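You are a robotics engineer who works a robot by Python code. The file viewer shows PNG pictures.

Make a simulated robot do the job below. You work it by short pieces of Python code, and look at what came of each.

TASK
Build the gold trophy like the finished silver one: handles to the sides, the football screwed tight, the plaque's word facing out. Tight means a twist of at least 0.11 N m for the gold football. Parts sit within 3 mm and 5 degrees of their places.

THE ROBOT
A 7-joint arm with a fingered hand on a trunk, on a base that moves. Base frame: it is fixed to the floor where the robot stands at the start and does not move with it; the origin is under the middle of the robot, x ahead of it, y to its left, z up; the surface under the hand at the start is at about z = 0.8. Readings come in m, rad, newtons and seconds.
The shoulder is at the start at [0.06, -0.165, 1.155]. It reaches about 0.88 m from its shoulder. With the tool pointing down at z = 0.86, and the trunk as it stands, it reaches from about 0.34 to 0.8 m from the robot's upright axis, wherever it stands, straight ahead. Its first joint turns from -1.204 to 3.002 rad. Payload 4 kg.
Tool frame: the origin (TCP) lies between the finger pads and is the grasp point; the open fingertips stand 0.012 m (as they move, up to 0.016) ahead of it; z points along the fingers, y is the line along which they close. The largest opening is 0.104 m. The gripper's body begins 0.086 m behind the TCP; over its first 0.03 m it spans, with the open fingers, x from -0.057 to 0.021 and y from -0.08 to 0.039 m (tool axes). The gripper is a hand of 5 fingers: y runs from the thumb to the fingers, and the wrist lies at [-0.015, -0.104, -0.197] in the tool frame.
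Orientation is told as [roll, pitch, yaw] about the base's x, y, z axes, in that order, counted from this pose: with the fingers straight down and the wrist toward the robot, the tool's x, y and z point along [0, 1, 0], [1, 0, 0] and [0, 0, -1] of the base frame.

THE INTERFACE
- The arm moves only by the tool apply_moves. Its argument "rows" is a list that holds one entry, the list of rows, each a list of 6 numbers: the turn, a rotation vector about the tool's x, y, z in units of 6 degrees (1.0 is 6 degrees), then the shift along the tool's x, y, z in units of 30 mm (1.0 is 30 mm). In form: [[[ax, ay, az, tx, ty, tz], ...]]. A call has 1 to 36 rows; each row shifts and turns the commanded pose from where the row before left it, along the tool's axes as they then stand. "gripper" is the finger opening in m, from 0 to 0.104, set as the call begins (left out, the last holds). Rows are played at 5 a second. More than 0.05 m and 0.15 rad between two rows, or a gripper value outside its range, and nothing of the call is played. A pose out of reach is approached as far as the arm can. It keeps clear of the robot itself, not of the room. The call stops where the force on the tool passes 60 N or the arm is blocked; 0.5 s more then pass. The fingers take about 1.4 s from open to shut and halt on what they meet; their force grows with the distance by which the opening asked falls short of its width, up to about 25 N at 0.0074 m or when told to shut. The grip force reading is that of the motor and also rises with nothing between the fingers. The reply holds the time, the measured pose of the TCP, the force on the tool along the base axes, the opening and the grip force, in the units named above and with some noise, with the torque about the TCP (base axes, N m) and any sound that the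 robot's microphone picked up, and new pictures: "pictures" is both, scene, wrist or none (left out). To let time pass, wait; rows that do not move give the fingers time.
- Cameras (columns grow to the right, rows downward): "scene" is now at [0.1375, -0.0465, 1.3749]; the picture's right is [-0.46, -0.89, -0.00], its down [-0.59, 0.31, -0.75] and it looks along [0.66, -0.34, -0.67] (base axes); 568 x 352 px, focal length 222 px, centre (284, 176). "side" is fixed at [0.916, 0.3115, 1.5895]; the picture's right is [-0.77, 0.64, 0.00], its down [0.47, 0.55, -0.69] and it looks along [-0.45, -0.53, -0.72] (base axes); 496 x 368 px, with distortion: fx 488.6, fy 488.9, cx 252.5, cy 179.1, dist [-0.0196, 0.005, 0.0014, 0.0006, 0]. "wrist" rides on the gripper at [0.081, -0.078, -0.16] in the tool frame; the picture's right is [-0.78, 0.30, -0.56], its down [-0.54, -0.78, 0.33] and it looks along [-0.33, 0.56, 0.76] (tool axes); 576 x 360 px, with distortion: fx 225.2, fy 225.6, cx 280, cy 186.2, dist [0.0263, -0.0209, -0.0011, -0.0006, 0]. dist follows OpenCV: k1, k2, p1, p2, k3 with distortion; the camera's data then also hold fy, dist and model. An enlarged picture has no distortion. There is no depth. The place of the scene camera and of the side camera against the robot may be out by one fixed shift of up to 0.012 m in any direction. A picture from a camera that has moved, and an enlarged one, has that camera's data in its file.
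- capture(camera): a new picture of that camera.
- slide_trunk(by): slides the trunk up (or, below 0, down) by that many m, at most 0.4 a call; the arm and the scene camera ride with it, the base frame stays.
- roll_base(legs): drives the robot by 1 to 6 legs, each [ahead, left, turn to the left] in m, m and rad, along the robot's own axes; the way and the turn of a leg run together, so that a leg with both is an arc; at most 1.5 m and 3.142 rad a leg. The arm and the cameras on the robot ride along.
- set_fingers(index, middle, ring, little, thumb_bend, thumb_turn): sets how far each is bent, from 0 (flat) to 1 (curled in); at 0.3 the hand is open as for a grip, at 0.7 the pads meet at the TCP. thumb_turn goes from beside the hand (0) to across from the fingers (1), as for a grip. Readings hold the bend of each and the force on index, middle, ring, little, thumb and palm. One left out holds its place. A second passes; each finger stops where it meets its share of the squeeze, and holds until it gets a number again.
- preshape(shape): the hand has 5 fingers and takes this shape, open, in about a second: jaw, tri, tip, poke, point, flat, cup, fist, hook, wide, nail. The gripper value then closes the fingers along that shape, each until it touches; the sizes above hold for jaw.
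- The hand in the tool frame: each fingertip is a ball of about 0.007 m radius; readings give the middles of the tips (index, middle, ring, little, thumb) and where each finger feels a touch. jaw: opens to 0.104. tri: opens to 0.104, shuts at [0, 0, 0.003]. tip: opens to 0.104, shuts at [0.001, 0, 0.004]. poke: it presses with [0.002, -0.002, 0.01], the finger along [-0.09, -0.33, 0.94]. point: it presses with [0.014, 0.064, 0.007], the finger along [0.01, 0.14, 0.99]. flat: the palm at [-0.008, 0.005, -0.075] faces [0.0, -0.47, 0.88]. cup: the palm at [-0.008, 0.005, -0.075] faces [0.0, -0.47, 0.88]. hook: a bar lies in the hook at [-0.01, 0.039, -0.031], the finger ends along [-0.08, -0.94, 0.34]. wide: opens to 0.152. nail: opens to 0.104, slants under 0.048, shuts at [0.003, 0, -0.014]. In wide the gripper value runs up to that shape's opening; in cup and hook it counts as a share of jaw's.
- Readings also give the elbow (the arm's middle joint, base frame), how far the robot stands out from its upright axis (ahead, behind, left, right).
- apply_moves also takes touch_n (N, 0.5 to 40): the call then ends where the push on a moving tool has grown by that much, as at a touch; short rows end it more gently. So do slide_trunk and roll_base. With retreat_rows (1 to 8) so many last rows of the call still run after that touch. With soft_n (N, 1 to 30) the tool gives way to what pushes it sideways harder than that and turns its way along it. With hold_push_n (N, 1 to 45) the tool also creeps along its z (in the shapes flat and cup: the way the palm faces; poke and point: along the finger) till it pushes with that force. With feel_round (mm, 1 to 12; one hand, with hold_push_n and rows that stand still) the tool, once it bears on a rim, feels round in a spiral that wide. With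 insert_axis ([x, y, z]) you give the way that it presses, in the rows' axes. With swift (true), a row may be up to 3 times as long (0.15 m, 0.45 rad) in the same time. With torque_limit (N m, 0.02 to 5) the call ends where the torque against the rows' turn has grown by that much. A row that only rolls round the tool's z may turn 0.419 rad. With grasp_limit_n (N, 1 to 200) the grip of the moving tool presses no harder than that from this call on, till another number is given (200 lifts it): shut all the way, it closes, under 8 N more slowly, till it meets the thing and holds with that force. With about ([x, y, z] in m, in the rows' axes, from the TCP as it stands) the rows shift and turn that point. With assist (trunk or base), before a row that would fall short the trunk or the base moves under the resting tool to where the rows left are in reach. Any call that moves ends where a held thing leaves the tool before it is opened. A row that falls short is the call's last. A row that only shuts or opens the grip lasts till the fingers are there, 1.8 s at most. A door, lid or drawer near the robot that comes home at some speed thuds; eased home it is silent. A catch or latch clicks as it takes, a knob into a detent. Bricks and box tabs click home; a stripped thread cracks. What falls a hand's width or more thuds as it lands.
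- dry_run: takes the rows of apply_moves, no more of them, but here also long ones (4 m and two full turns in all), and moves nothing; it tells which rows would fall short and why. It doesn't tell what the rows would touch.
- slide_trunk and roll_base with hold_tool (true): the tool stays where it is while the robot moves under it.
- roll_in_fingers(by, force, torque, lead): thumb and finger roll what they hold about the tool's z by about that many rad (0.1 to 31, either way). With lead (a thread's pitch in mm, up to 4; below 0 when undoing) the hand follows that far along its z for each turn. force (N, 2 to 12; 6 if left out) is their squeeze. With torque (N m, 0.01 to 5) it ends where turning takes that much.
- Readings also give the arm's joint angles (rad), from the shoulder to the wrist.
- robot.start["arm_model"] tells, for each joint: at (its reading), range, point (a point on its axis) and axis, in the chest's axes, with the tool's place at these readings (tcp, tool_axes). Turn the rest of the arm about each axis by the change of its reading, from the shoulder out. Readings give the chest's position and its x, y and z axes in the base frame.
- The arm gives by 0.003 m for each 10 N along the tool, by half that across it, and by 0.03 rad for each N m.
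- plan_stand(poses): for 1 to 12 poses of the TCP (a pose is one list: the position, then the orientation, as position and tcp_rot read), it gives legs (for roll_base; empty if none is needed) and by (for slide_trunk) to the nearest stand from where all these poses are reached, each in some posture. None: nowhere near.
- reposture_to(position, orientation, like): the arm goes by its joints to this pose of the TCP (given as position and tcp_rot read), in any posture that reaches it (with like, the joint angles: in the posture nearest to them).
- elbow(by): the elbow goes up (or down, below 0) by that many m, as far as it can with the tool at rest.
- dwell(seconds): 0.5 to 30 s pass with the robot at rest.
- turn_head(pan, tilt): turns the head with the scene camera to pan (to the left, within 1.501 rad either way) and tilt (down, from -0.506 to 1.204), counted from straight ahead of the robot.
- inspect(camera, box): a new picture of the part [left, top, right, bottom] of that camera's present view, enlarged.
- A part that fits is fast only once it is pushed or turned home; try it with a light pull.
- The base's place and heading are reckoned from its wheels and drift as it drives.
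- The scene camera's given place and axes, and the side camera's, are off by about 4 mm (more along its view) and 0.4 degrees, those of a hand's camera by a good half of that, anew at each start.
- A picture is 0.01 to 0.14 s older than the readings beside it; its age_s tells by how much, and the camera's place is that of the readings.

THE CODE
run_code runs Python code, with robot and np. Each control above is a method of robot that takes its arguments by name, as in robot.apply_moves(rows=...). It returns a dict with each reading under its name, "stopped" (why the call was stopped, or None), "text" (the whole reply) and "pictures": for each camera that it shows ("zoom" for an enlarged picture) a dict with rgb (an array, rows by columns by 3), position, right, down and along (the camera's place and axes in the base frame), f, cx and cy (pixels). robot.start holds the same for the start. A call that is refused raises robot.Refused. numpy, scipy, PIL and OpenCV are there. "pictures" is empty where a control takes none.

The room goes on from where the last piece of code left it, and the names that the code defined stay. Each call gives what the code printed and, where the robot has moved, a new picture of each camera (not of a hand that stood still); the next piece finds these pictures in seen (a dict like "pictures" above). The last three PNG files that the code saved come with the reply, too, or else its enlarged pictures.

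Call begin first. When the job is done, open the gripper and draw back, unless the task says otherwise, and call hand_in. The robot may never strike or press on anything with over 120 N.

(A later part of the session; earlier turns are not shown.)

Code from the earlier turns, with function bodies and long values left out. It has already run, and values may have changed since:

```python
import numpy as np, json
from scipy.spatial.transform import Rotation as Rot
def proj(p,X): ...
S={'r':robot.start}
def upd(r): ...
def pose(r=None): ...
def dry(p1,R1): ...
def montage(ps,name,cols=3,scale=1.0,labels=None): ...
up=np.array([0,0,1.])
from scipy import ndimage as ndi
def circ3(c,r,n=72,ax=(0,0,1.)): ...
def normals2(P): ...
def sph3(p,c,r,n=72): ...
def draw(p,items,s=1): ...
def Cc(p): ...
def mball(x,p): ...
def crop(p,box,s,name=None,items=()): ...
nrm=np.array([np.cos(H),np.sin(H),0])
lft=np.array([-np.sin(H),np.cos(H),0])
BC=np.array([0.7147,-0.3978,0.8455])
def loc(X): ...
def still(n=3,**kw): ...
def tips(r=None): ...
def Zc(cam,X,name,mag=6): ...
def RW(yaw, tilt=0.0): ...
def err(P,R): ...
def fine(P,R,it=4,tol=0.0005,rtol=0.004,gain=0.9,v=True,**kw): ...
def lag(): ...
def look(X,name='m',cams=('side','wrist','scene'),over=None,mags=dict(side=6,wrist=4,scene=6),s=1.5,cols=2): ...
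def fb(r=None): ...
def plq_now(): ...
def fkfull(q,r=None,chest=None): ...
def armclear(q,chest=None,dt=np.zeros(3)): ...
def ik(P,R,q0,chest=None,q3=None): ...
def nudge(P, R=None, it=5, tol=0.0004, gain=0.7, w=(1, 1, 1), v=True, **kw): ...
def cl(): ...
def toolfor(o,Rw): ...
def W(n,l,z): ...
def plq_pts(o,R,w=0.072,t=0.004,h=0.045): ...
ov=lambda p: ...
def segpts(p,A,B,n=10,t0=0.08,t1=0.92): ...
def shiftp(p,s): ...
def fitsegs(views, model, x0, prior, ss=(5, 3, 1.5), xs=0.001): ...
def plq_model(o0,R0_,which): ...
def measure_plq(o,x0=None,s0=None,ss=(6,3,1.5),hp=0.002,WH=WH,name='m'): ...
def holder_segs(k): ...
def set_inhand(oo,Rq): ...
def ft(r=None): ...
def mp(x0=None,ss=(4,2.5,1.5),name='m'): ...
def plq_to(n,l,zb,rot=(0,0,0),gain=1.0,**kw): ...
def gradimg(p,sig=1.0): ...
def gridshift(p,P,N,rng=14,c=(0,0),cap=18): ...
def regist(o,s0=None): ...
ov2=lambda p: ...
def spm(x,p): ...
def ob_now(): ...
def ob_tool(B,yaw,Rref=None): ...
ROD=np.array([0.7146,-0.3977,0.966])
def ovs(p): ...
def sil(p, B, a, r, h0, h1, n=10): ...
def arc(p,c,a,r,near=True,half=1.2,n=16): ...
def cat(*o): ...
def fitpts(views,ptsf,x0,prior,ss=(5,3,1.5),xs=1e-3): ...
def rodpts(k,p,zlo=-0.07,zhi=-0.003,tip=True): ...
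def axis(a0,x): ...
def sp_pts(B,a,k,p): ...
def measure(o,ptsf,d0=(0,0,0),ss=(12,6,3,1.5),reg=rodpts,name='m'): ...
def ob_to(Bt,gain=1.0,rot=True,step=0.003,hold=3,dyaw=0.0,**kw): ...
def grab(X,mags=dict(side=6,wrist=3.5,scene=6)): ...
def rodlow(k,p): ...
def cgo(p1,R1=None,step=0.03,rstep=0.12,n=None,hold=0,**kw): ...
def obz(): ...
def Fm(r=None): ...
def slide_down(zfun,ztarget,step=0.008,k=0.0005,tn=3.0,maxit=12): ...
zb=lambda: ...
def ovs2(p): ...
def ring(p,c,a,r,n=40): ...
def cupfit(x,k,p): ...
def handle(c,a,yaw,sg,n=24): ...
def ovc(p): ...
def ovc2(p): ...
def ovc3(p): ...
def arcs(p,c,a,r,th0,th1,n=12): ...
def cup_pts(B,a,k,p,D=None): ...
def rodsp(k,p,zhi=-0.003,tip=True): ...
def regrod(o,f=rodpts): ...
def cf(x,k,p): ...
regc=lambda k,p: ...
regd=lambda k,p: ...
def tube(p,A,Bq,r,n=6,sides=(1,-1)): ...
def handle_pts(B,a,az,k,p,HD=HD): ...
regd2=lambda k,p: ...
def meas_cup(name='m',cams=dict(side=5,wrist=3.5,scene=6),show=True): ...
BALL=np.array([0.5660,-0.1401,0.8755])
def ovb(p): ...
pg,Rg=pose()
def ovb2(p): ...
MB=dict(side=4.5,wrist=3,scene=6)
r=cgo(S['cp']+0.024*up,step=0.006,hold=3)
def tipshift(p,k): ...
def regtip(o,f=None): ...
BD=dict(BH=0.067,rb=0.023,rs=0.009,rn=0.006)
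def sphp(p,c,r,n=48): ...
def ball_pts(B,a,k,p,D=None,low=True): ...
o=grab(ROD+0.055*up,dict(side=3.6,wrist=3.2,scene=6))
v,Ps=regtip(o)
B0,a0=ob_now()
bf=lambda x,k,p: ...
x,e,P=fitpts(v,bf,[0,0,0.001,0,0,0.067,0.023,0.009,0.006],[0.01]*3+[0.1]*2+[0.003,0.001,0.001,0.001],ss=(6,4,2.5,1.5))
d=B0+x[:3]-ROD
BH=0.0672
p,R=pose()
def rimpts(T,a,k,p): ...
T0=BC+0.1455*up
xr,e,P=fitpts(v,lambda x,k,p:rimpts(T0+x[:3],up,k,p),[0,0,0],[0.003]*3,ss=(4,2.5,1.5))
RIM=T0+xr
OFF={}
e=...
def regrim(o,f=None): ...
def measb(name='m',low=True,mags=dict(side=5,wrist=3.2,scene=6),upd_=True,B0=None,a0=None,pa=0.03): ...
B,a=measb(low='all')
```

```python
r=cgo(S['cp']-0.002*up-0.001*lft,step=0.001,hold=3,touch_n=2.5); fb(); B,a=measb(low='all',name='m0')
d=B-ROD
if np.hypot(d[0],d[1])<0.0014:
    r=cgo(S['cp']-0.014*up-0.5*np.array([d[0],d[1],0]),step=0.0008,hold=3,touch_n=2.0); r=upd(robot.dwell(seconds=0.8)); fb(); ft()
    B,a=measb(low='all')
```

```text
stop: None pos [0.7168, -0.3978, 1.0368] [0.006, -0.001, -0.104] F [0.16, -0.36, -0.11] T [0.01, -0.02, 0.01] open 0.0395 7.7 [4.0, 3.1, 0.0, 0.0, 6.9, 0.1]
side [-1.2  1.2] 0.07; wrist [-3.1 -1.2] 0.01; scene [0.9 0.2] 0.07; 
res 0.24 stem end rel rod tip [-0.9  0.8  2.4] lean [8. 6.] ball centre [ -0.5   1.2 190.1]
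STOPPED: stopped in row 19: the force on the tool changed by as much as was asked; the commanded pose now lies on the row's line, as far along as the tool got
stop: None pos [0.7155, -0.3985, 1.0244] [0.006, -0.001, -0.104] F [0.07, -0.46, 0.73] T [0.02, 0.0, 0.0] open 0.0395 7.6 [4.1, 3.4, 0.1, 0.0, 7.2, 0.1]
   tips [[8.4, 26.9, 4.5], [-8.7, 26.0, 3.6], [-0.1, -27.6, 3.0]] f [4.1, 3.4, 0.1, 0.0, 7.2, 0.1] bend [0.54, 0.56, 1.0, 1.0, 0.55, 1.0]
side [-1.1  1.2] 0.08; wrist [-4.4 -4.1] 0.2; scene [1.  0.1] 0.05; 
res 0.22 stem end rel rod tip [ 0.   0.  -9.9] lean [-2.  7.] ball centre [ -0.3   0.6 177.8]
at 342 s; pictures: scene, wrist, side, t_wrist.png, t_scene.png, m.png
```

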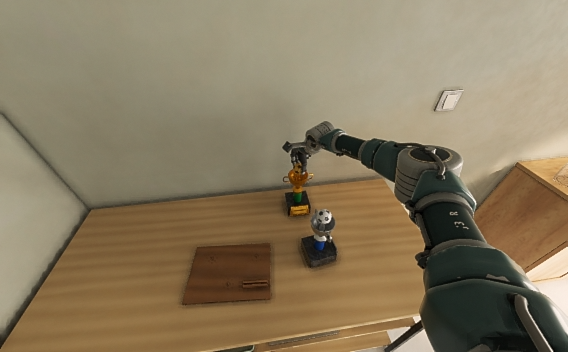

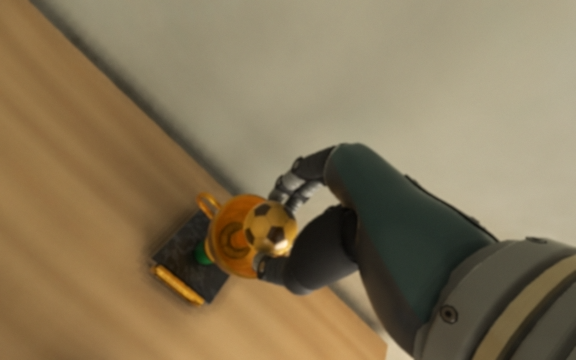

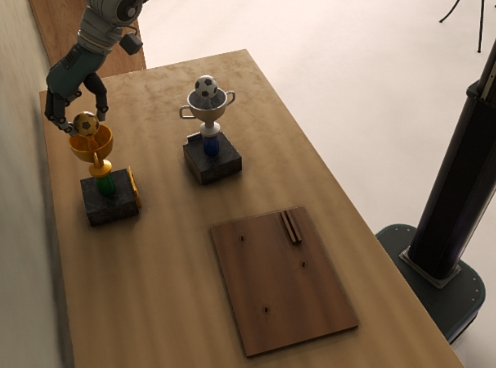

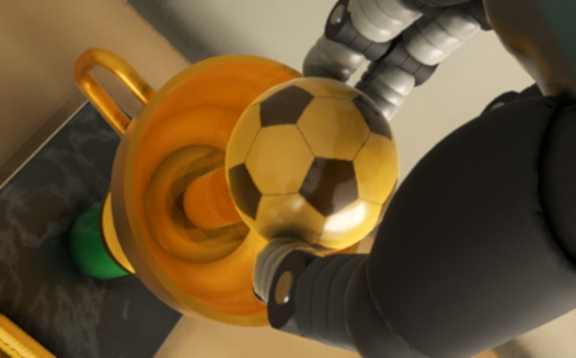

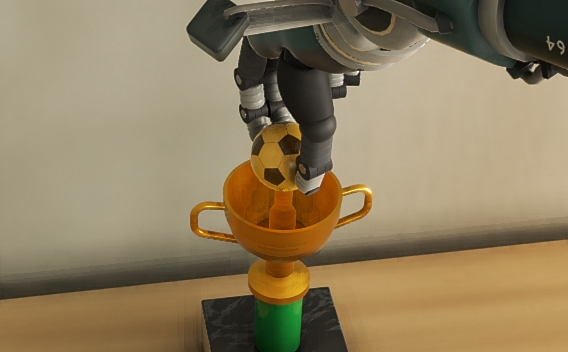

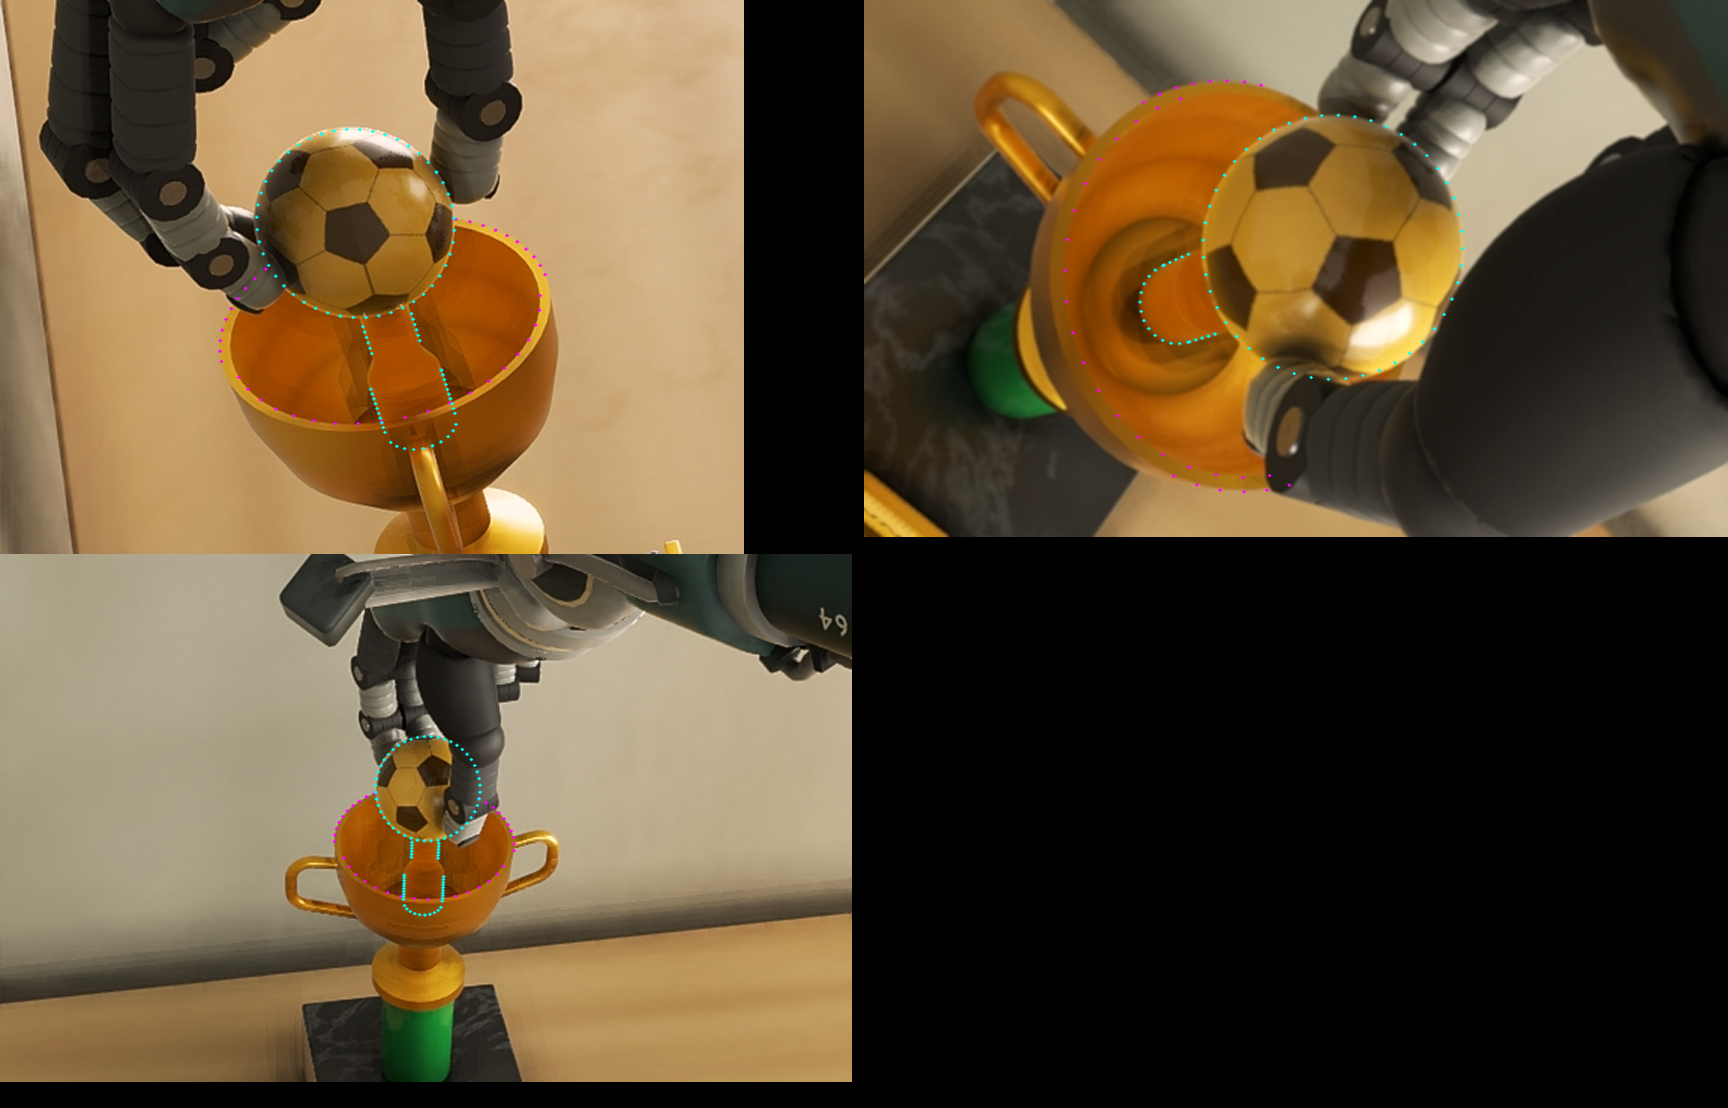

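```python
def yawnow(): return S['r']['tcp_rot'][2]
def turn(dy,rstep=0.05,lat=(0,0,0),hold=3,**kw):
    Rz=Rot.from_euler('z',dy).as_matrix()
    return cgo(S['cp']+np.array(lat),Rz@S['cR'],rstep=rstep,hold=hold,**kw)
def latc(k=0.0005):
    F=Fm(); l=np.array([F[0],F[1],0]); return np.zeros(3) if np.linalg.norm(l)<0.6 else np.clip(l*k,-0.0012,0.0012)
print(S['r']['text'].split('joint angles')[1][:250])
for i in range(4):
    r=turn(-0.38,lat=latc(),hold_push_n=2,torque_limit=0.12); fb(); ft()
    if r['stopped']: break
cl(); print(r['text'])
B,a=measb(low=True)
```

```text
: [1.363, 0.843, -1.621, 0.925, -1.733, 0.689, -2.855]
elbow: [0.2962, -0.4077, 1.301]
trunk travel left (down, up): [-0.849, 0.061]
robot x, y, heading: [0.0029, -0.0022, -0.003]
stands out: [0.778, 0.24, 0.24, 0.475]
chest position: [0.0042, -0.004
stop: None pos [0.7139, -0.3996, 1.0249] [0.009, 0.002, -0.479] F [-0.85, -0.27, 0.93] T [-0.01, -0.02, 0.0] open 0.0396 8.3 [4.1, 3.7, 0.0, 0.0, 8.0, 0.0]
   tips [[8.4, 26.9, 4.5], [-8.7, 26.0, 3.6], [-0.1, -27.6, 3.0]] f [4.1, 3.7, 0.0, 0.0, 8.0, 0.0] bend [0.55, 0.56, 1.0, 1.0, 0.55, 1.0]
stop: None pos [0.7137, -0.3995, 1.0246] [0.01, -0.004, -0.865] F [-2.24, 0.94, 1.95] T [0.0, 0.03, 0.01] open 0.0395 8.2 [3.6, 3.1, 0.0, 0.0, 9.0, 0.0]
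   tips [[8.4, 26.9, 4.5], [-8.4, 26.0, 2.5], [-1.1, -28.2, 2.3]] f [3.6, 3.1, 0.0, 0.0, 9.0, 0.0] bend [0.55, 0.56, 1.0, 1.0, 0.55, 1.0]
stop: None pos [0.7143, -0.3988, 1.0257] [0.008, 0.0, -1.24] F [-1.17, 0.69, 1.07] T [-0.01, -0.04, 0.02] open 0.0392 8.1 [4.0, 3.1, 0.0, 0.0, 8.4, 0.0]
   tips [[8.4, 26.9, 4.5], [-9.7, 24.2, 3.6], [0.7, -28.6, 2.4]] f [4.0, 3.1, 0.0, 0.0, 8.4, 0.0] bend [0.55, 0.56, 1.0, 1.0, 0.55, 1.0]
stop: None pos [0.7148, -0.3984, 1.0254] [0.013, -0.003, -1.589] F [-1.9, 1.9, 2.4] T [0.02, 0.0, 0.04] open 0.039 7.4 [3.7, 3.0, 0.0, 0.0, 9.0, 0.0]
   tips [[9.1, 26.6, 5.0], [-9.7, 24.2, 3.6], [-0.8, -29.7, 2.7]] f [3.7, 3.0, 0.0, 0.0, 9.0, 0.0] bend [0.55, 0.56, 1.0, 1.0, 0.55, 1.0]
clear [234. 207. 197. 179. 217. 187.] q [ 1.382  0.3   -1.686  0.227 -2.108  1.353 -1.475] chest z 1.3539
clock: 351.8
position: [0.7148, -0.3984, 1.0254]
tcp_rot: [0.013, -0.003, -1.589]
wrist_force: [-1.9, 1.9, 2.4]
wrist_torque: [0.02, 0.0, 0.04]
opening: 0.039
gripper_force: 7.4
shape: tri
bend: [0.55, 0.56, 1.0, 1.0, 0.55, 1.0]
finger forces: [3.7, 3.0, 0.0, 0.0, 9.0, 0.0]
fingertips: [[0.0091, 0.0266, 0.005], [-0.0097, 0.0242, 0.0036], [-0.0254, -0.0036, -0.0653], [-0.0378, -0.0059, -0.0707], [-0.0008, -0.0297, 0.0027]]
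touch: [[0.0072, 0.0209, 0.0036], [-0.0074, 0.0203, 0.0039], -, -, [0.0002, -0.0236, 0.0033]]
joint angles: [1.382, 0.3, -1.686, 0.227, -2.108, 1.353, -1.475]
elbow: [0.3868, -0.2444, 1.2879]
out of reach, approached as far as the arm can: row 8 (row 8: the arm is stretched; short by 0.0 m and 0.035 rad)
joints allow a turn about the tool's z of: [0.0, 0.0]
trunk travel left (down, up): [-0.849, 0.061]
robot x, y, heading: [0.0029, -0.0022, -0.003]
stands out: [0.74, 0.24, 0.24, 0.459]
chest position: [0.0038, -0.003, 1.3539]
chest axes: [[1.0, 0.0001, -0.003], [-0.0001, 1.0, 0.0021], [0.003, -0.0021, 1.0]]
head pan, tilt: [-0.48, 0.724]
side [-1.4  1.3] 0.09; wrist [-3.   6.9] 0.04; scene [1.1 0.1] 0.09; 
res 0.22 stem end rel rod tip [ 0.3 -0.3 -9.7] lean [-2.  2.] ball centre [  0.1  -0.1 178. ]
at 352 s; pictures: scene, wrist, side, t_wrist.png, t_scene.png, m.png
```

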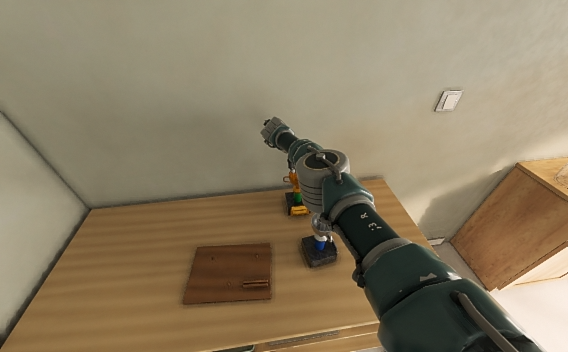

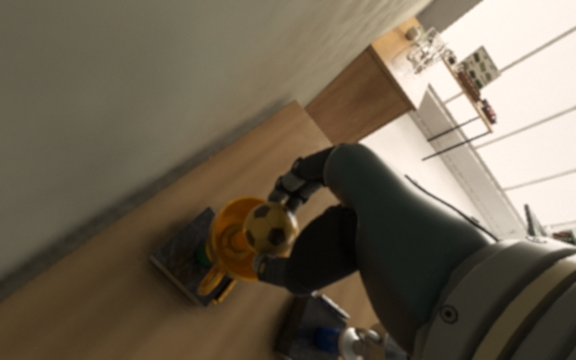

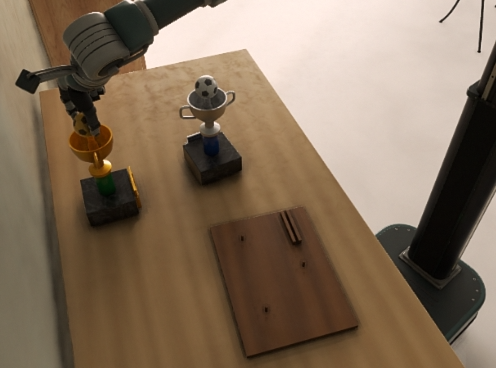

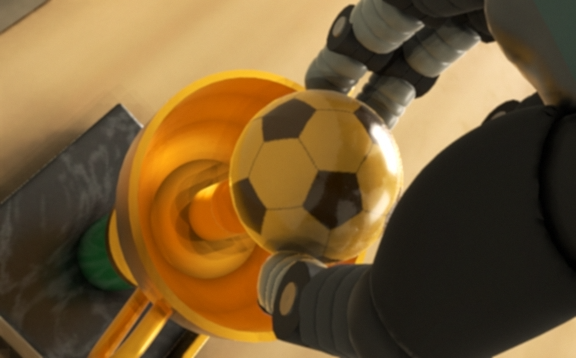

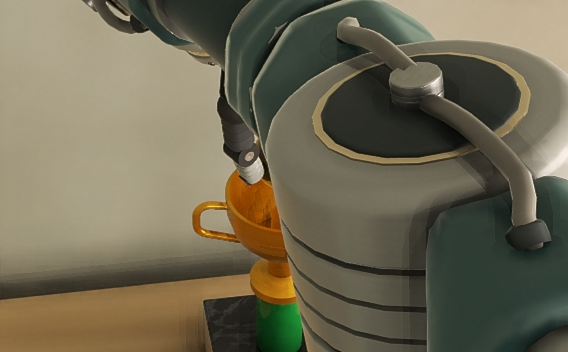

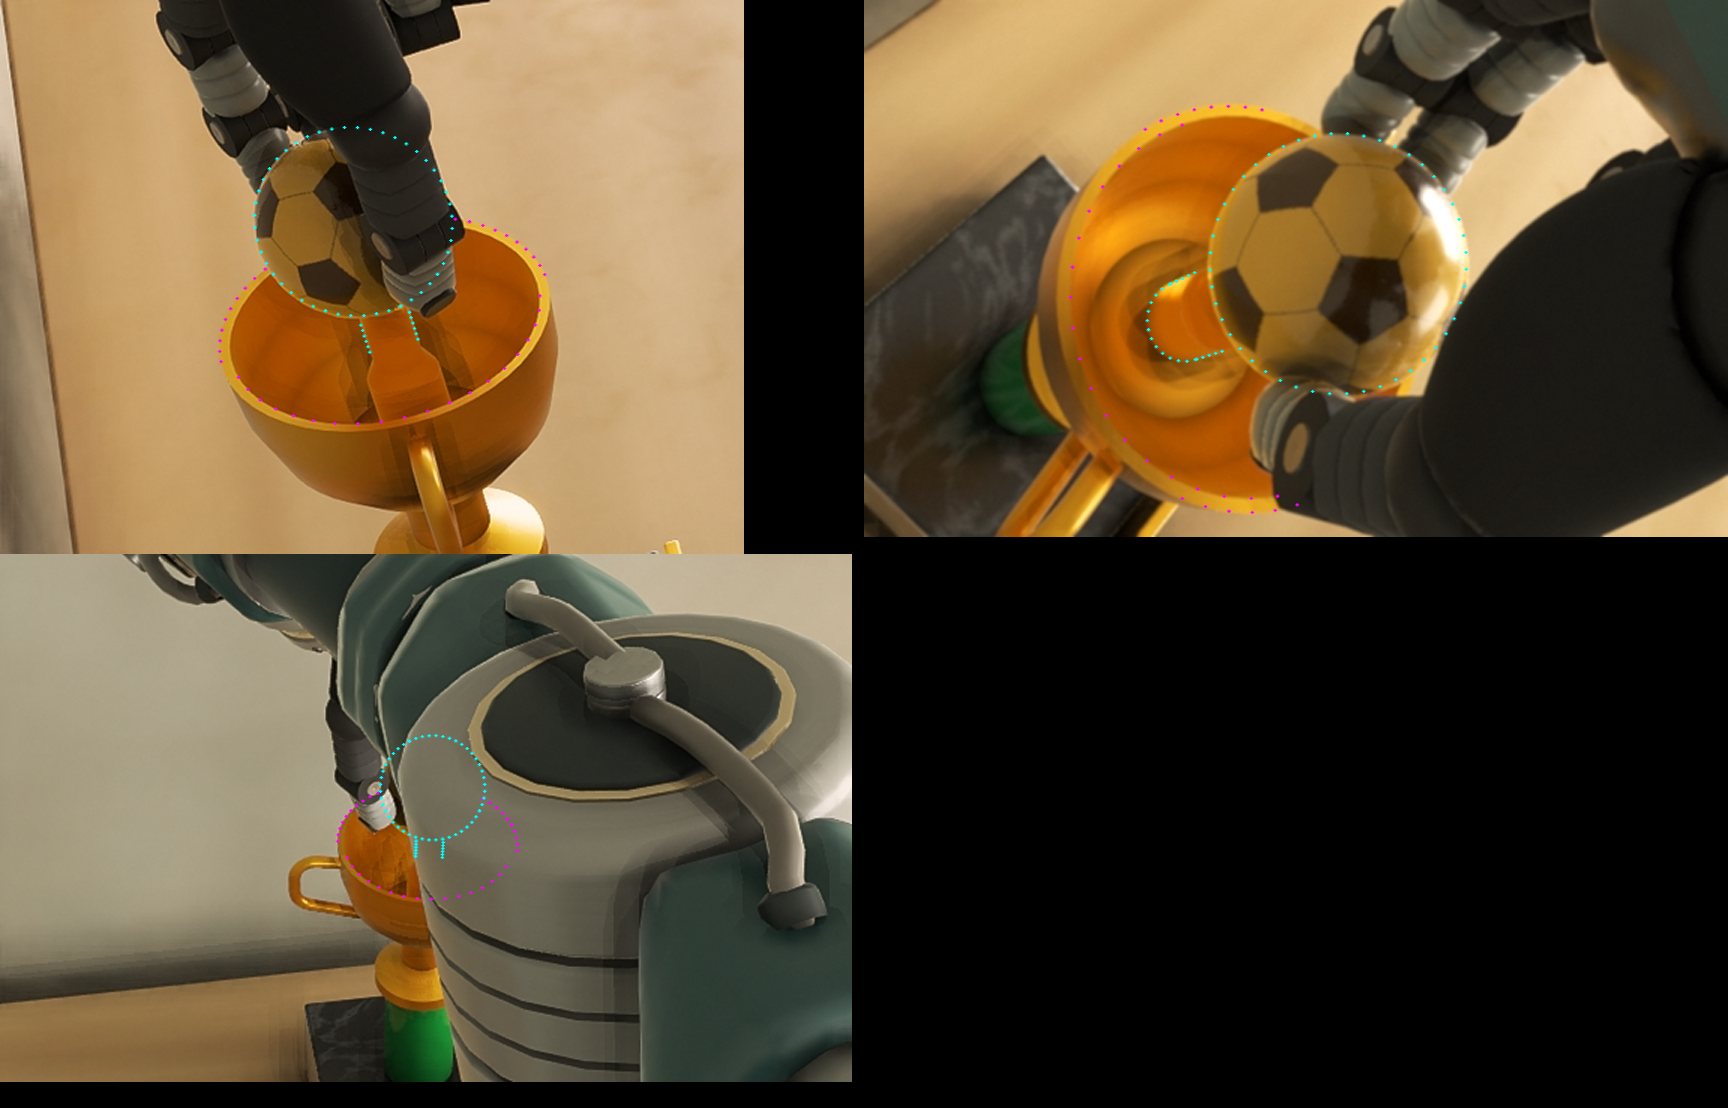

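```python
TOT=[1.485]
r=still(5,gripper=0.066); fb()
r=turn(0.5,lat=[0,0,0.002],rstep=0.08,hold=0)
r=cgo(S['cp']+0.05*up,Rot.from_euler('z',0.6).as_matrix()@S['cR'],rstep=0.08,step=0.008,hold=1); fb()
r=upd(robot.slide_trunk(by=-0.07,hold_tool=True)); S['cp'],S['cR']=pose(); fb(); cl()
def ballz(name='m',z0=None):
    z0=z0 or S.get('bz',0.178)
    B,a=measb(name=name,low=False,upd_=False,B0=np.array([ROD[0],ROD[1],BC[2]+z0-BH]),a0=up,pa=0.02,mags=dict(side=5,wrist=3.6,scene=6)); S['bz']=(B+BH*a)[2]-BC[2]; return S['bz']
ballz()
for y in(0.0,-0.1,-1.6):
    print(y,dry(ROD+0.057*up,RW(y))['text'][:200])
```

```text
stop: None pos [0.7156, -0.3975, 1.0224] [0.013, -0.003, -1.587] F [-0.13, 0.15, 0.16] T [-0.02, 0.0, 0.01] open 0.0665 0.1 [0.1, 0.0, 0.0, 0.0, 0.0, 0.0]
stop: None pos [0.7136, -0.3979, 1.0765] [0.006, 0.003, -0.491] F [-0.2, 0.1, 0.8] T [-0.04, -0.03, 0.01] open 0.0665 0.1 [0.1, 0.0, 0.1, 0.1, 0.0, 0.0]
stop: None pos [0.714, -0.3977, 1.0771] [0.008, 0.003, -0.493] F [0.3, 0.4, 0.2] T [0.05, -0.01, 0.02] open 0.0665 0.0 [0.0, 0.0, 0.1, 0.0, 0.1, 0.0]
clear [215. 204. 206. 193. 246. 201.] q [ 1.597  0.869 -1.651  1.1   -1.997  1.056 -2.283] chest z 1.288
side [-1.4  1.3] 0.11; wrist [-2.2 -2.9] 0.04; scene [ 0.5 -0.4] 0.1; 
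res 0.2 stem end rel rod tip [  0.4   0.2 -10.1] lean [-13.  -1.] ball centre [ -0.5   0.2 177.6]
0.0 every row is in reach
fingertips at the last pose, as now bent (base frame): [[0.755, -0.389, 1.018], [0.755, -0.407, 1.018], [0.708, -0.423, 1.078], [0.707, -0.434, 1.084], [0.674, -0.398, 1.019]]
-0.1 every row is in reach
fingertips at the last pose, as now bent (base frame): [[0.755, -0.393, 1.018], [0.754, -0.411, 1.018], [0.705, -0.422, 1.078], [0.703, -0.433, 1.084], [0.674, -0.394, 1.019]]
-1.6 every row is in reach
fingertips at the last pose, as now bent (base frame): [[0.723, -0.438, 1.017], [0.705, -0.438, 1.017], [0.69, -0.39, 1.077], [0.679, -0.389, 1.083], [0.716, -0.357, 1.018]]
at 361 s; pictures: scene, wrist, side, t_wrist.png, t_scene.png, m.png
```

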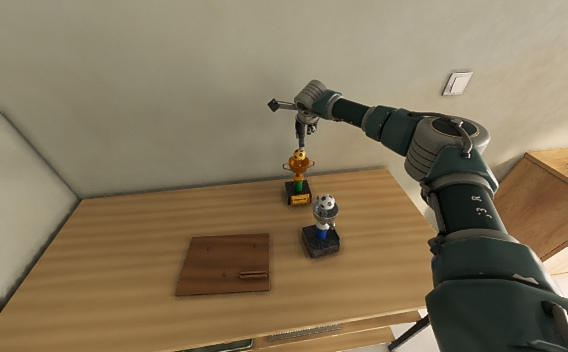

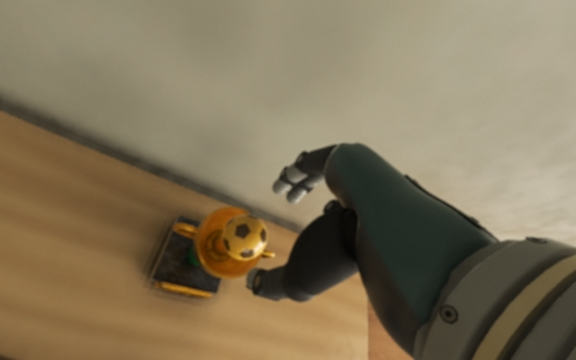

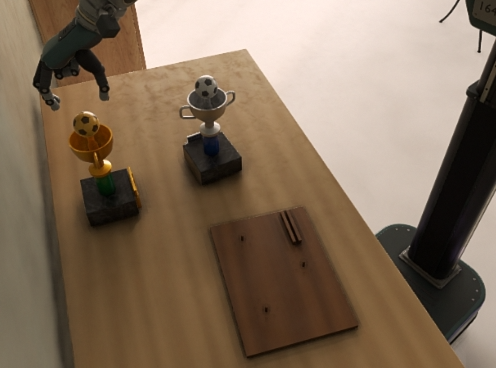

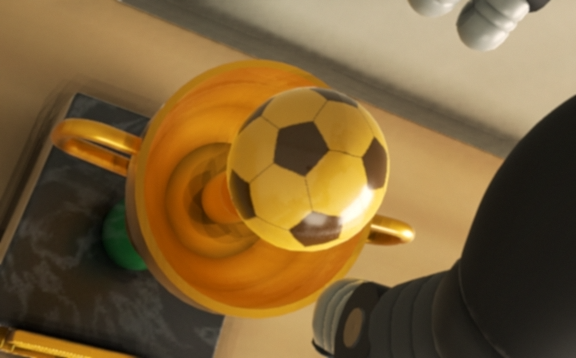

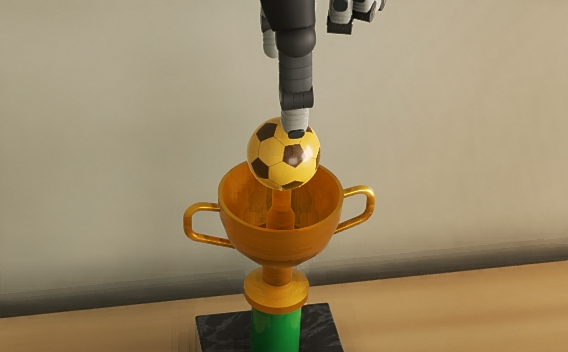

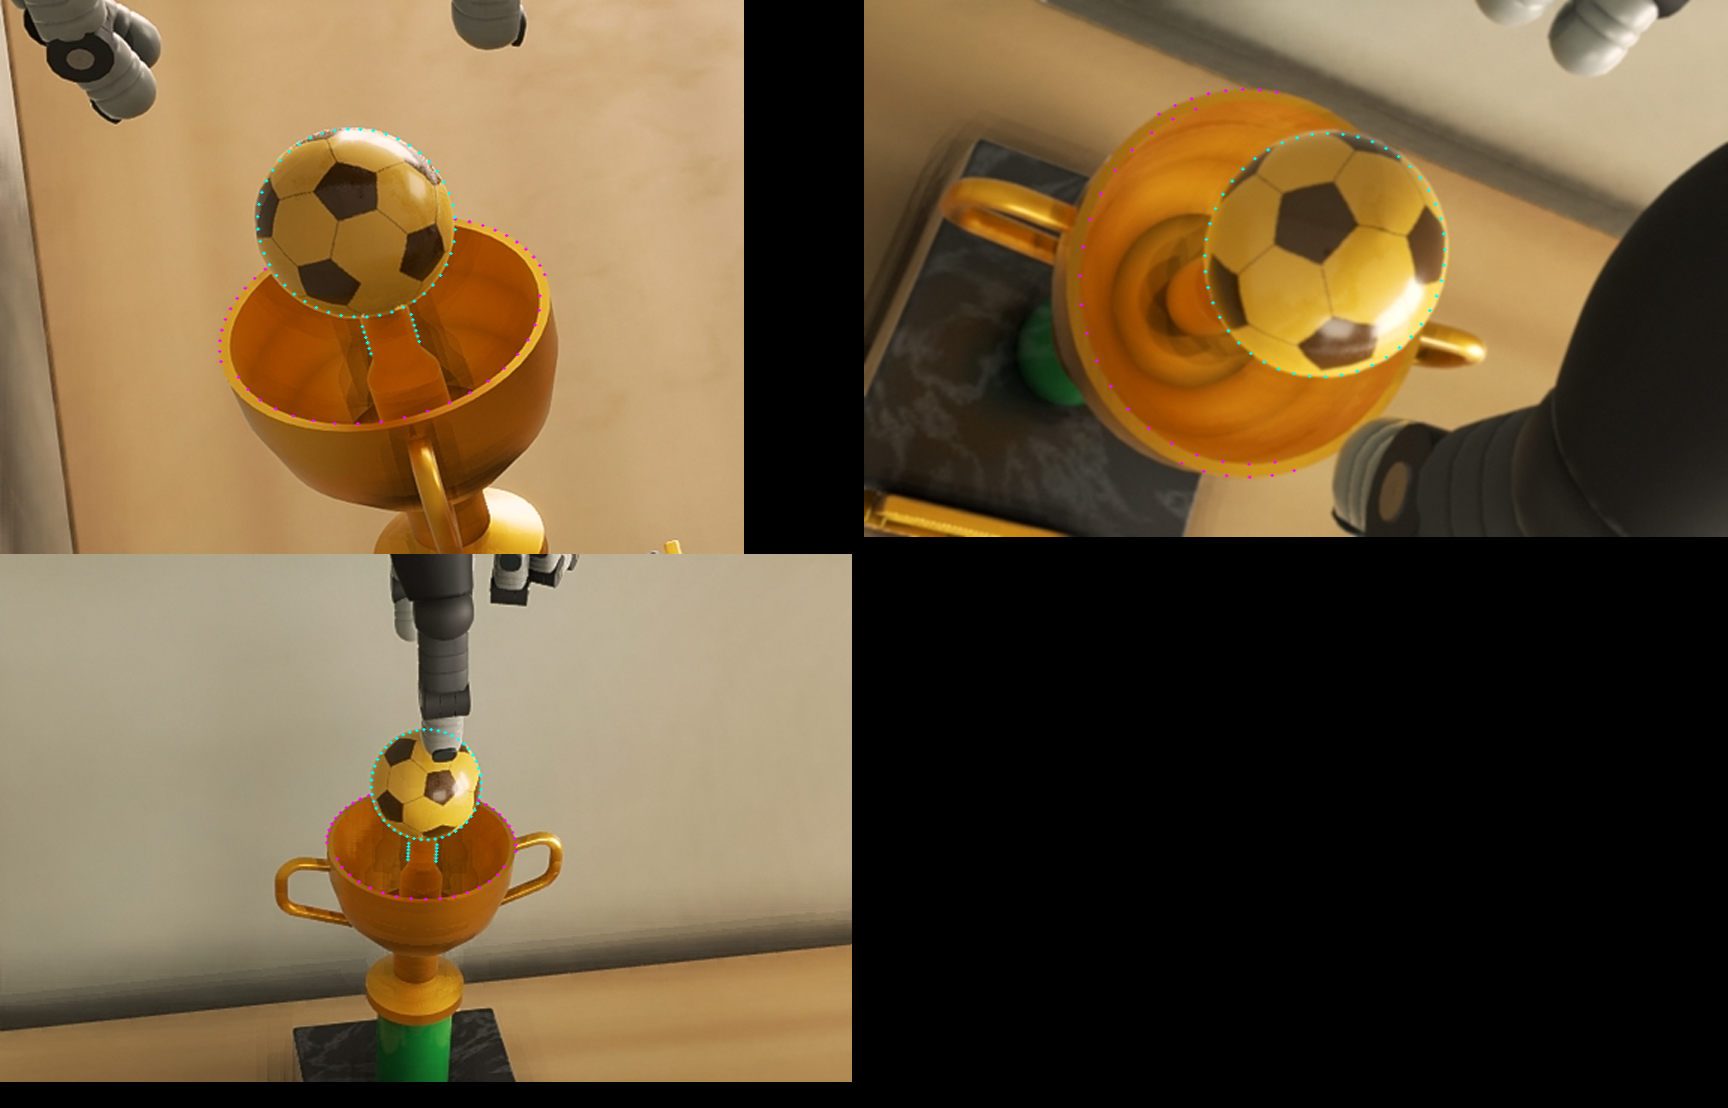

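```python
def gpos(y):
    t=(y+0.1)/(-1.4); return np.array([0.7152+t*(-0.0016),-0.3986+t*0.0012,BC[2]+S['bz']+0.0015])
def approach(y):
    P=gpos(y); R=RW(y,0.0)
    r=cgo(P,R,step=0.005,rstep=0.11,hold=3)
    for i in range(2):
        e,er=err(P,R)
        if np.linalg.norm(e)<0.0012 and np.linalg.norm(er)<0.012: break
        r=cgo(S['cp']+0.8*e,Rot.from_rotvec(0.8*er).as_matrix()@S['cR'],step=0.001,hold=3); S['cp'],S['cR']=P.copy(),R
    return np.round(err(P,R)[0]*1000,1)
def grip(f=7.9):
    still(2,gripper=0.054); r=still(7,gripper=0.0,grasp_limit_n=f)
    if r['stopped']: print('grip:',r['stopped']); S['cp'],S['cR']=pose(); r=still(4,gripper=0.0)
    return r
def stroke(y0=-0.15,n=3,dy=0.45,tl=0.10,f=7.9,push=2):
    e=approach(y0); r=grip(f); print('grip err',e,'F',Fm(),r['finger forces'],'q7',r['joint angles'][6]); ya=yawnow()
    for i in range(n):
        r=turn(-dy,rstep=0.06,lat=latc()+(gpos(-dy)-gpos(0)),hold_push_n=push,torque_limit=tl)
        print('  yaw %.2f'%yawnow(),'z',r['position'][2],'F',Fm(),'T',r['wrist_torque'],r['finger forces'])
        if r['stopped']: break
    TOT.append(ya-yawnow()); st=r['stopped']
    if not st: still(5,gripper=0.066)
    return st
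for s in range(3):
    st=stroke()
    if st: break
if not st:
    cgo(gpos(-0.5)+0.05*up,RW(-0.5),step=0.006,rstep=0.11,hold=2); ballz()
print('total turn',sum(TOT))
```

```text
grip err [ 0.1  0.9 -0.2] F [ 0.41 -0.1   0.13] [3.9, 3.5, 0.1, 0.1, 7.2, 0.0] q7 -2.758
  yaw -0.60 z 1.0242 F [-0.59 -0.65  2.39] T [0.0, -0.01, -0.01] [4.4, 4.0, 0.0, 0.0, 8.0, 0.0]
  yaw -1.04 z 1.0248 F [0.99 0.78 1.55] T [0.0, 0.01, 0.03] [4.7, 3.6, 0.0, 0.0, 8.1, 0.0]
  yaw -1.49 z 1.0235 F [-0.62  1.37  2.21] T [0.01, -0.01, 0.02] [3.4, 3.2, 0.0, 0.1, 8.4, 0.0]
grip err [ 0.5  0.6 -0.2] F [ 0.93 -0.42  0.15] [4.0, 4.0, 0.0, 0.0, 6.6, 0.0] q7 -2.744
  yaw -0.60 z 1.0233 F [0.61 0.53 1.98] T [0.04, -0.01, 0.04] [4.0, 3.7, 0.0, 0.1, 7.5, 0.0]
  yaw -1.05 z 1.0244 F [0.08 1.1  1.77] T [0.03, -0.02, 0.0] [3.6, 2.2, 0.0, 0.0, 7.3, 0.0]
  yaw -1.50 z 1.0237 F [-1.05  1.67  2.2 ] T [0.02, 0.03, 0.0] [3.2, 2.6, 0.0, 0.0, 7.9, 0.1]
grip err [0.1 0.4 0.2] F [-0.25 -0.19  0.02] [4.0, 3.5, 0.0, 0.0, 7.6, 0.0] q7 -2.758
  yaw -0.60 z 1.0247 F [ 0.06 -0.82  1.54] T [-0.01, -0.01, 0.05] [4.3, 3.8, 0.0, 0.0, 7.8, 0.0]
  yaw -1.05 z 1.0241 F [0.11 0.01 1.95] T [-0.02, -0.03, 0.04] [4.1, 3.7, 0.0, 0.1, 8.2, 0.0]
  yaw -1.50 z 1.024 F [-1.28  0.41  2.23] T [0.0, -0.03, 0.03] [3.6, 3.9, 0.0, 0.1, 8.2, 0.0]
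side [-1.4  1.2] 0.09; wrist [-2.2  1.8] 0.03; scene [ 0.4 -0.2] 0.07; 
res 0.25 stem end rel rod tip [  0.1   0.2 -10.8] lean [-1.  3.] ball centre [ -0.1   0.4 176.9]
total turn 5.53
at 415 s; pictures: scene, wrist, side, t_wrist.png, t_scene.png, m.png
```

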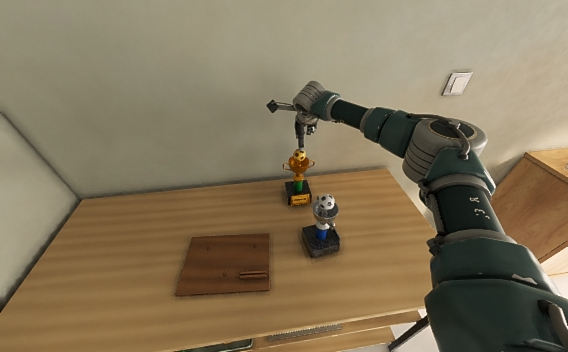

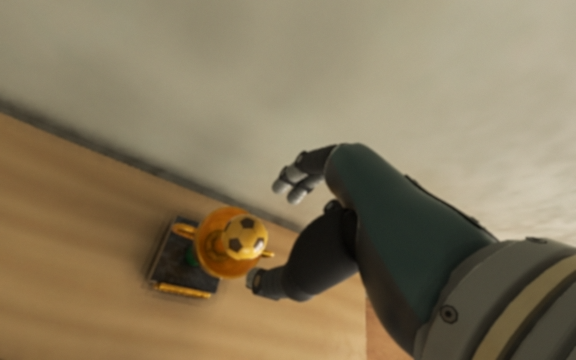

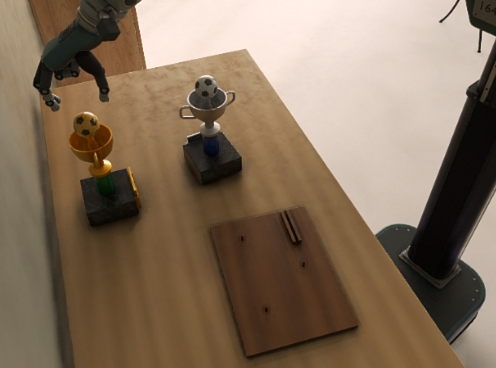

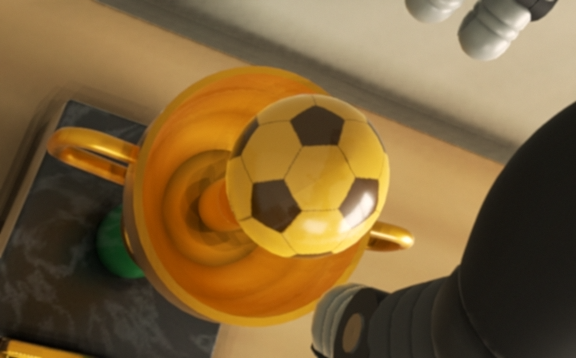

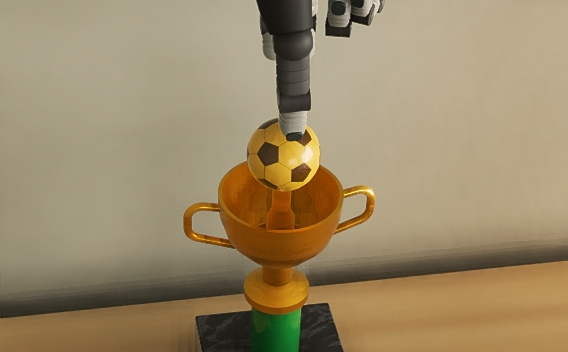

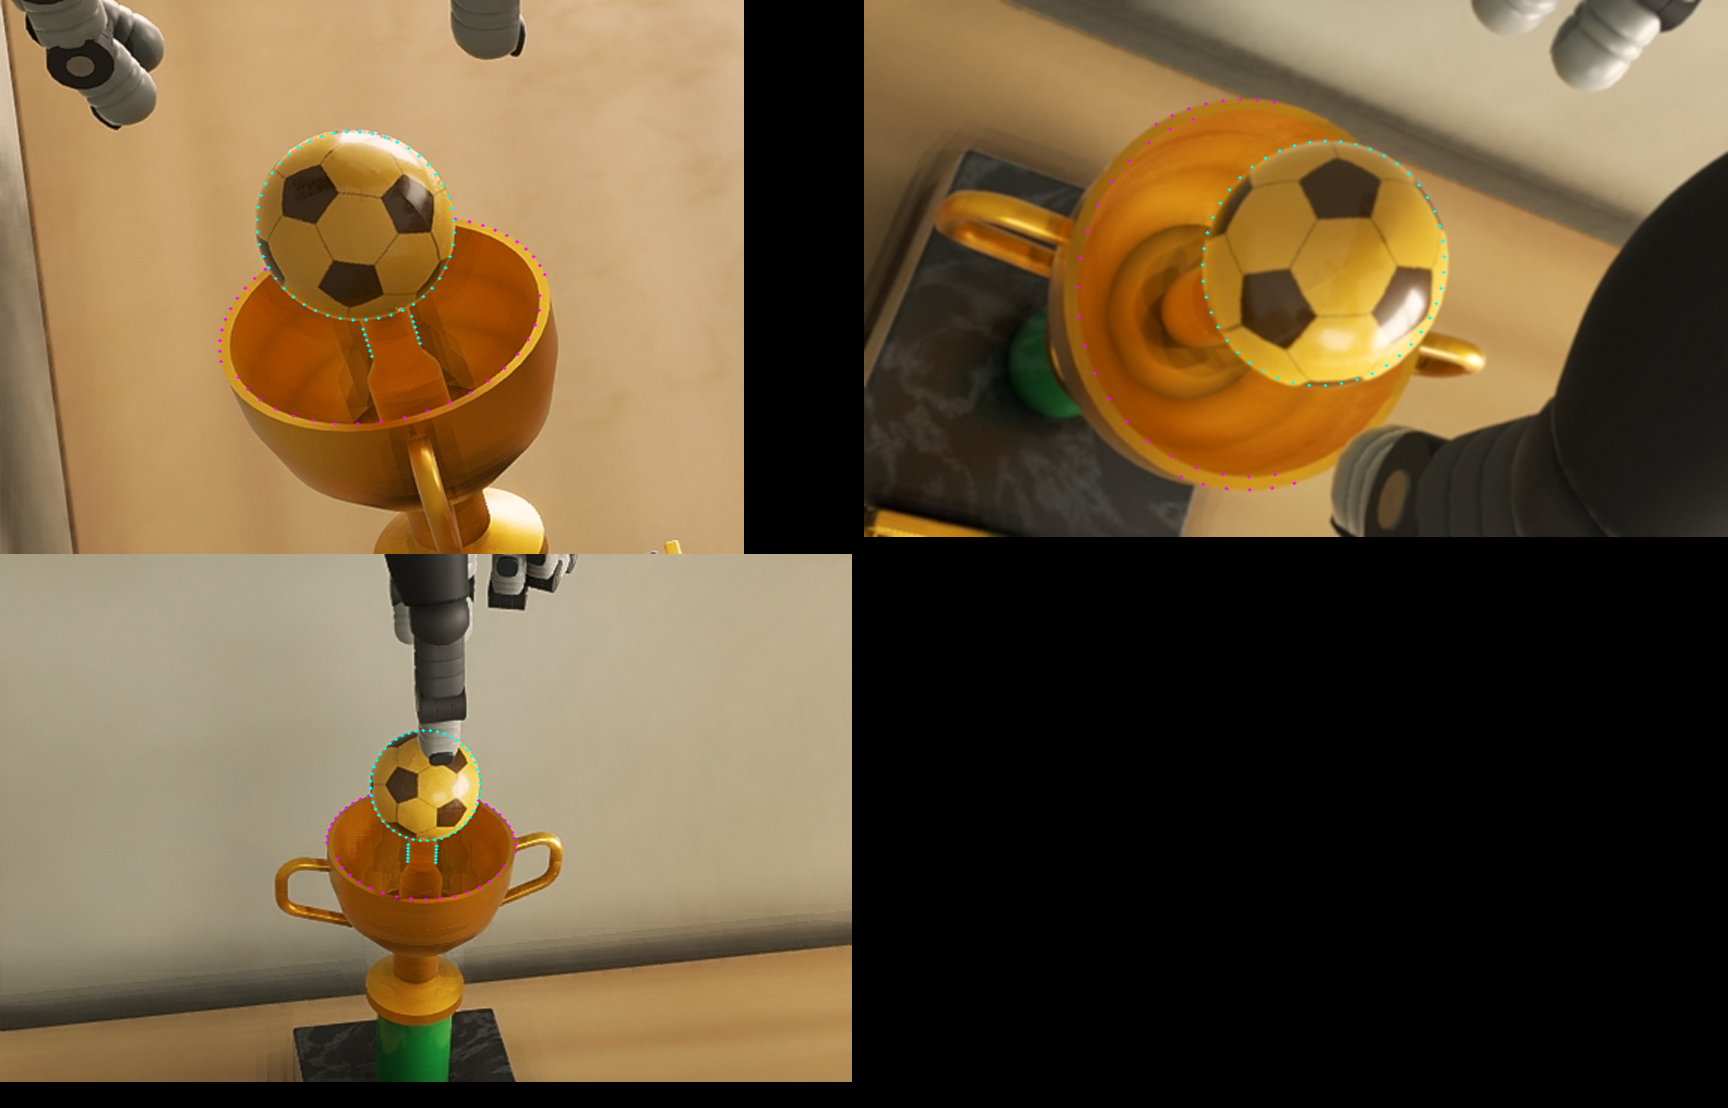

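```python
def batch(k,tl=0.08):
    st=None
    for s in range(k):
        st=stroke(tl=tl)
        if st: break
        S['bz']-=0.0002
    if not st:
        cgo(gpos(-0.5)+0.05*up,RW(-0.5),step=0.006,rstep=0.11,hold=2); meas_cup(cams=dict(side=5,scene=6),show=False); ballz()
    print('total turn',sum(TOT),st); return st
st=batch(4)
```

```text
grip err [ 0.4 -0.4 -0.5] F [ 0.2  -0.17 -0.05] [4.1, 4.2, 0.1, 0.0, 7.6, 0.0] q7 -2.751
  yaw -0.60 z 1.0234 F [0.87 0.92 1.64] T [0.04, -0.01, -0.01] [4.3, 4.1, 0.1, 0.1, 8.2, 0.0]
  yaw -1.05 z 1.0224 F [ 0.35 -0.33  1.82] T [0.0, 0.03, 0.02] [4.6, 3.9, 0.1, 0.0, 8.0, 0.0]
  yaw -1.50 z 1.0232 F [-1.1   0.45  1.98] T [-0.01, 0.03, 0.02] [4.2, 3.9, 0.0, 0.0, 8.5, 0.0]
grip err [-0.7 -0.3 -0.3] F [ 0.71 -0.23  0.09] [4.6, 3.7, 0.0, 0.1, 7.1, 0.0] q7 -2.761
  yaw -0.59 z 1.0217 F [ 0.49 -0.04  1.99] T [-0.02, -0.01, -0.01] [4.5, 3.6, 0.1, 0.0, 7.3, 0.0]
  yaw -1.05 z 1.022 F [ 0.15 -0.62  1.62] T [0.01, 0.03, 0.02] [4.8, 3.5, 0.0, 0.0, 7.3, 0.1]
  yaw -1.50 z 1.0221 F [-1.25  1.32  2.16] T [0.05, 0.05, 0.02] [3.6, 3.1, 0.0, 0.1, 8.0, 0.1]
grip err [ 0.2  0.1 -0.1] F [ 0.67 -0.36  0.05] [4.3, 3.7, 0.1, 0.0, 6.7, 0.1] q7 -2.758
  yaw -0.60 z 1.0245 F [ 0.49 -0.58  2.37] T [-0.02, 0.0, 0.04] [4.3, 3.9, 0.0, 0.0, 7.4, 0.0]
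  yaw -1.04 z 1.024 F [-0.89  0.04  1.48] T [0.02, 0.01, -0.01] [3.7, 3.5, 0.0, 0.0, 8.6, 0.0]
  yaw -1.50 z 1.0236 F [-1.9   1.54  1.85] T [-0.02, 0.02, 0.0] [3.6, 3.0, 0.0, 0.0, 8.3, 0.0]
grip err [ 0.2 -0.3  0.9] F [ 0.6  -0.12  0.07] [4.1, 3.6, 0.0, 0.0, 7.1, 0.1] q7 -2.751
  yaw -0.60 z 1.021 F [0.82 0.19 2.39] T [0.0, -0.04, 0.03] [4.4, 3.8, 0.0, 0.0, 7.3, 0.0]
  yaw -1.05 z 1.0224 F [-0.14  0.12  1.47] T [0.05, 0.03, 0.05] [3.6, 3.2, 0.0, 0.0, 7.2, 0.0]
  yaw -1.50 z 1.0223 F [-1.68  1.44  2.52] T [0.0, -0.01, 0.01] [3.5, 2.8, 0.1, 0.0, 8.3, 0.0]
side [-0.4  0.5] 0.07; scene [0.7 0. ] 0.06; 
cup foot [ 0.4  0.9 62.3] lean [2. 0.] handles deg 1.11 res 0.2
side [-1.4  1.2] 0.09; wrist [-3.5 -0.4] 0.04; scene [ 0.5 -0.3] 0.1; 
res 0.26 stem end rel rod tip [  0.4   0.1 -11.6] lean [-12.  -2.] ball centre [ -0.5   0.1 176.1]
total turn 10.925 None
at 485 s; pictures: scene, wrist, side, t_wrist.png, t_scene.png, m.png
```

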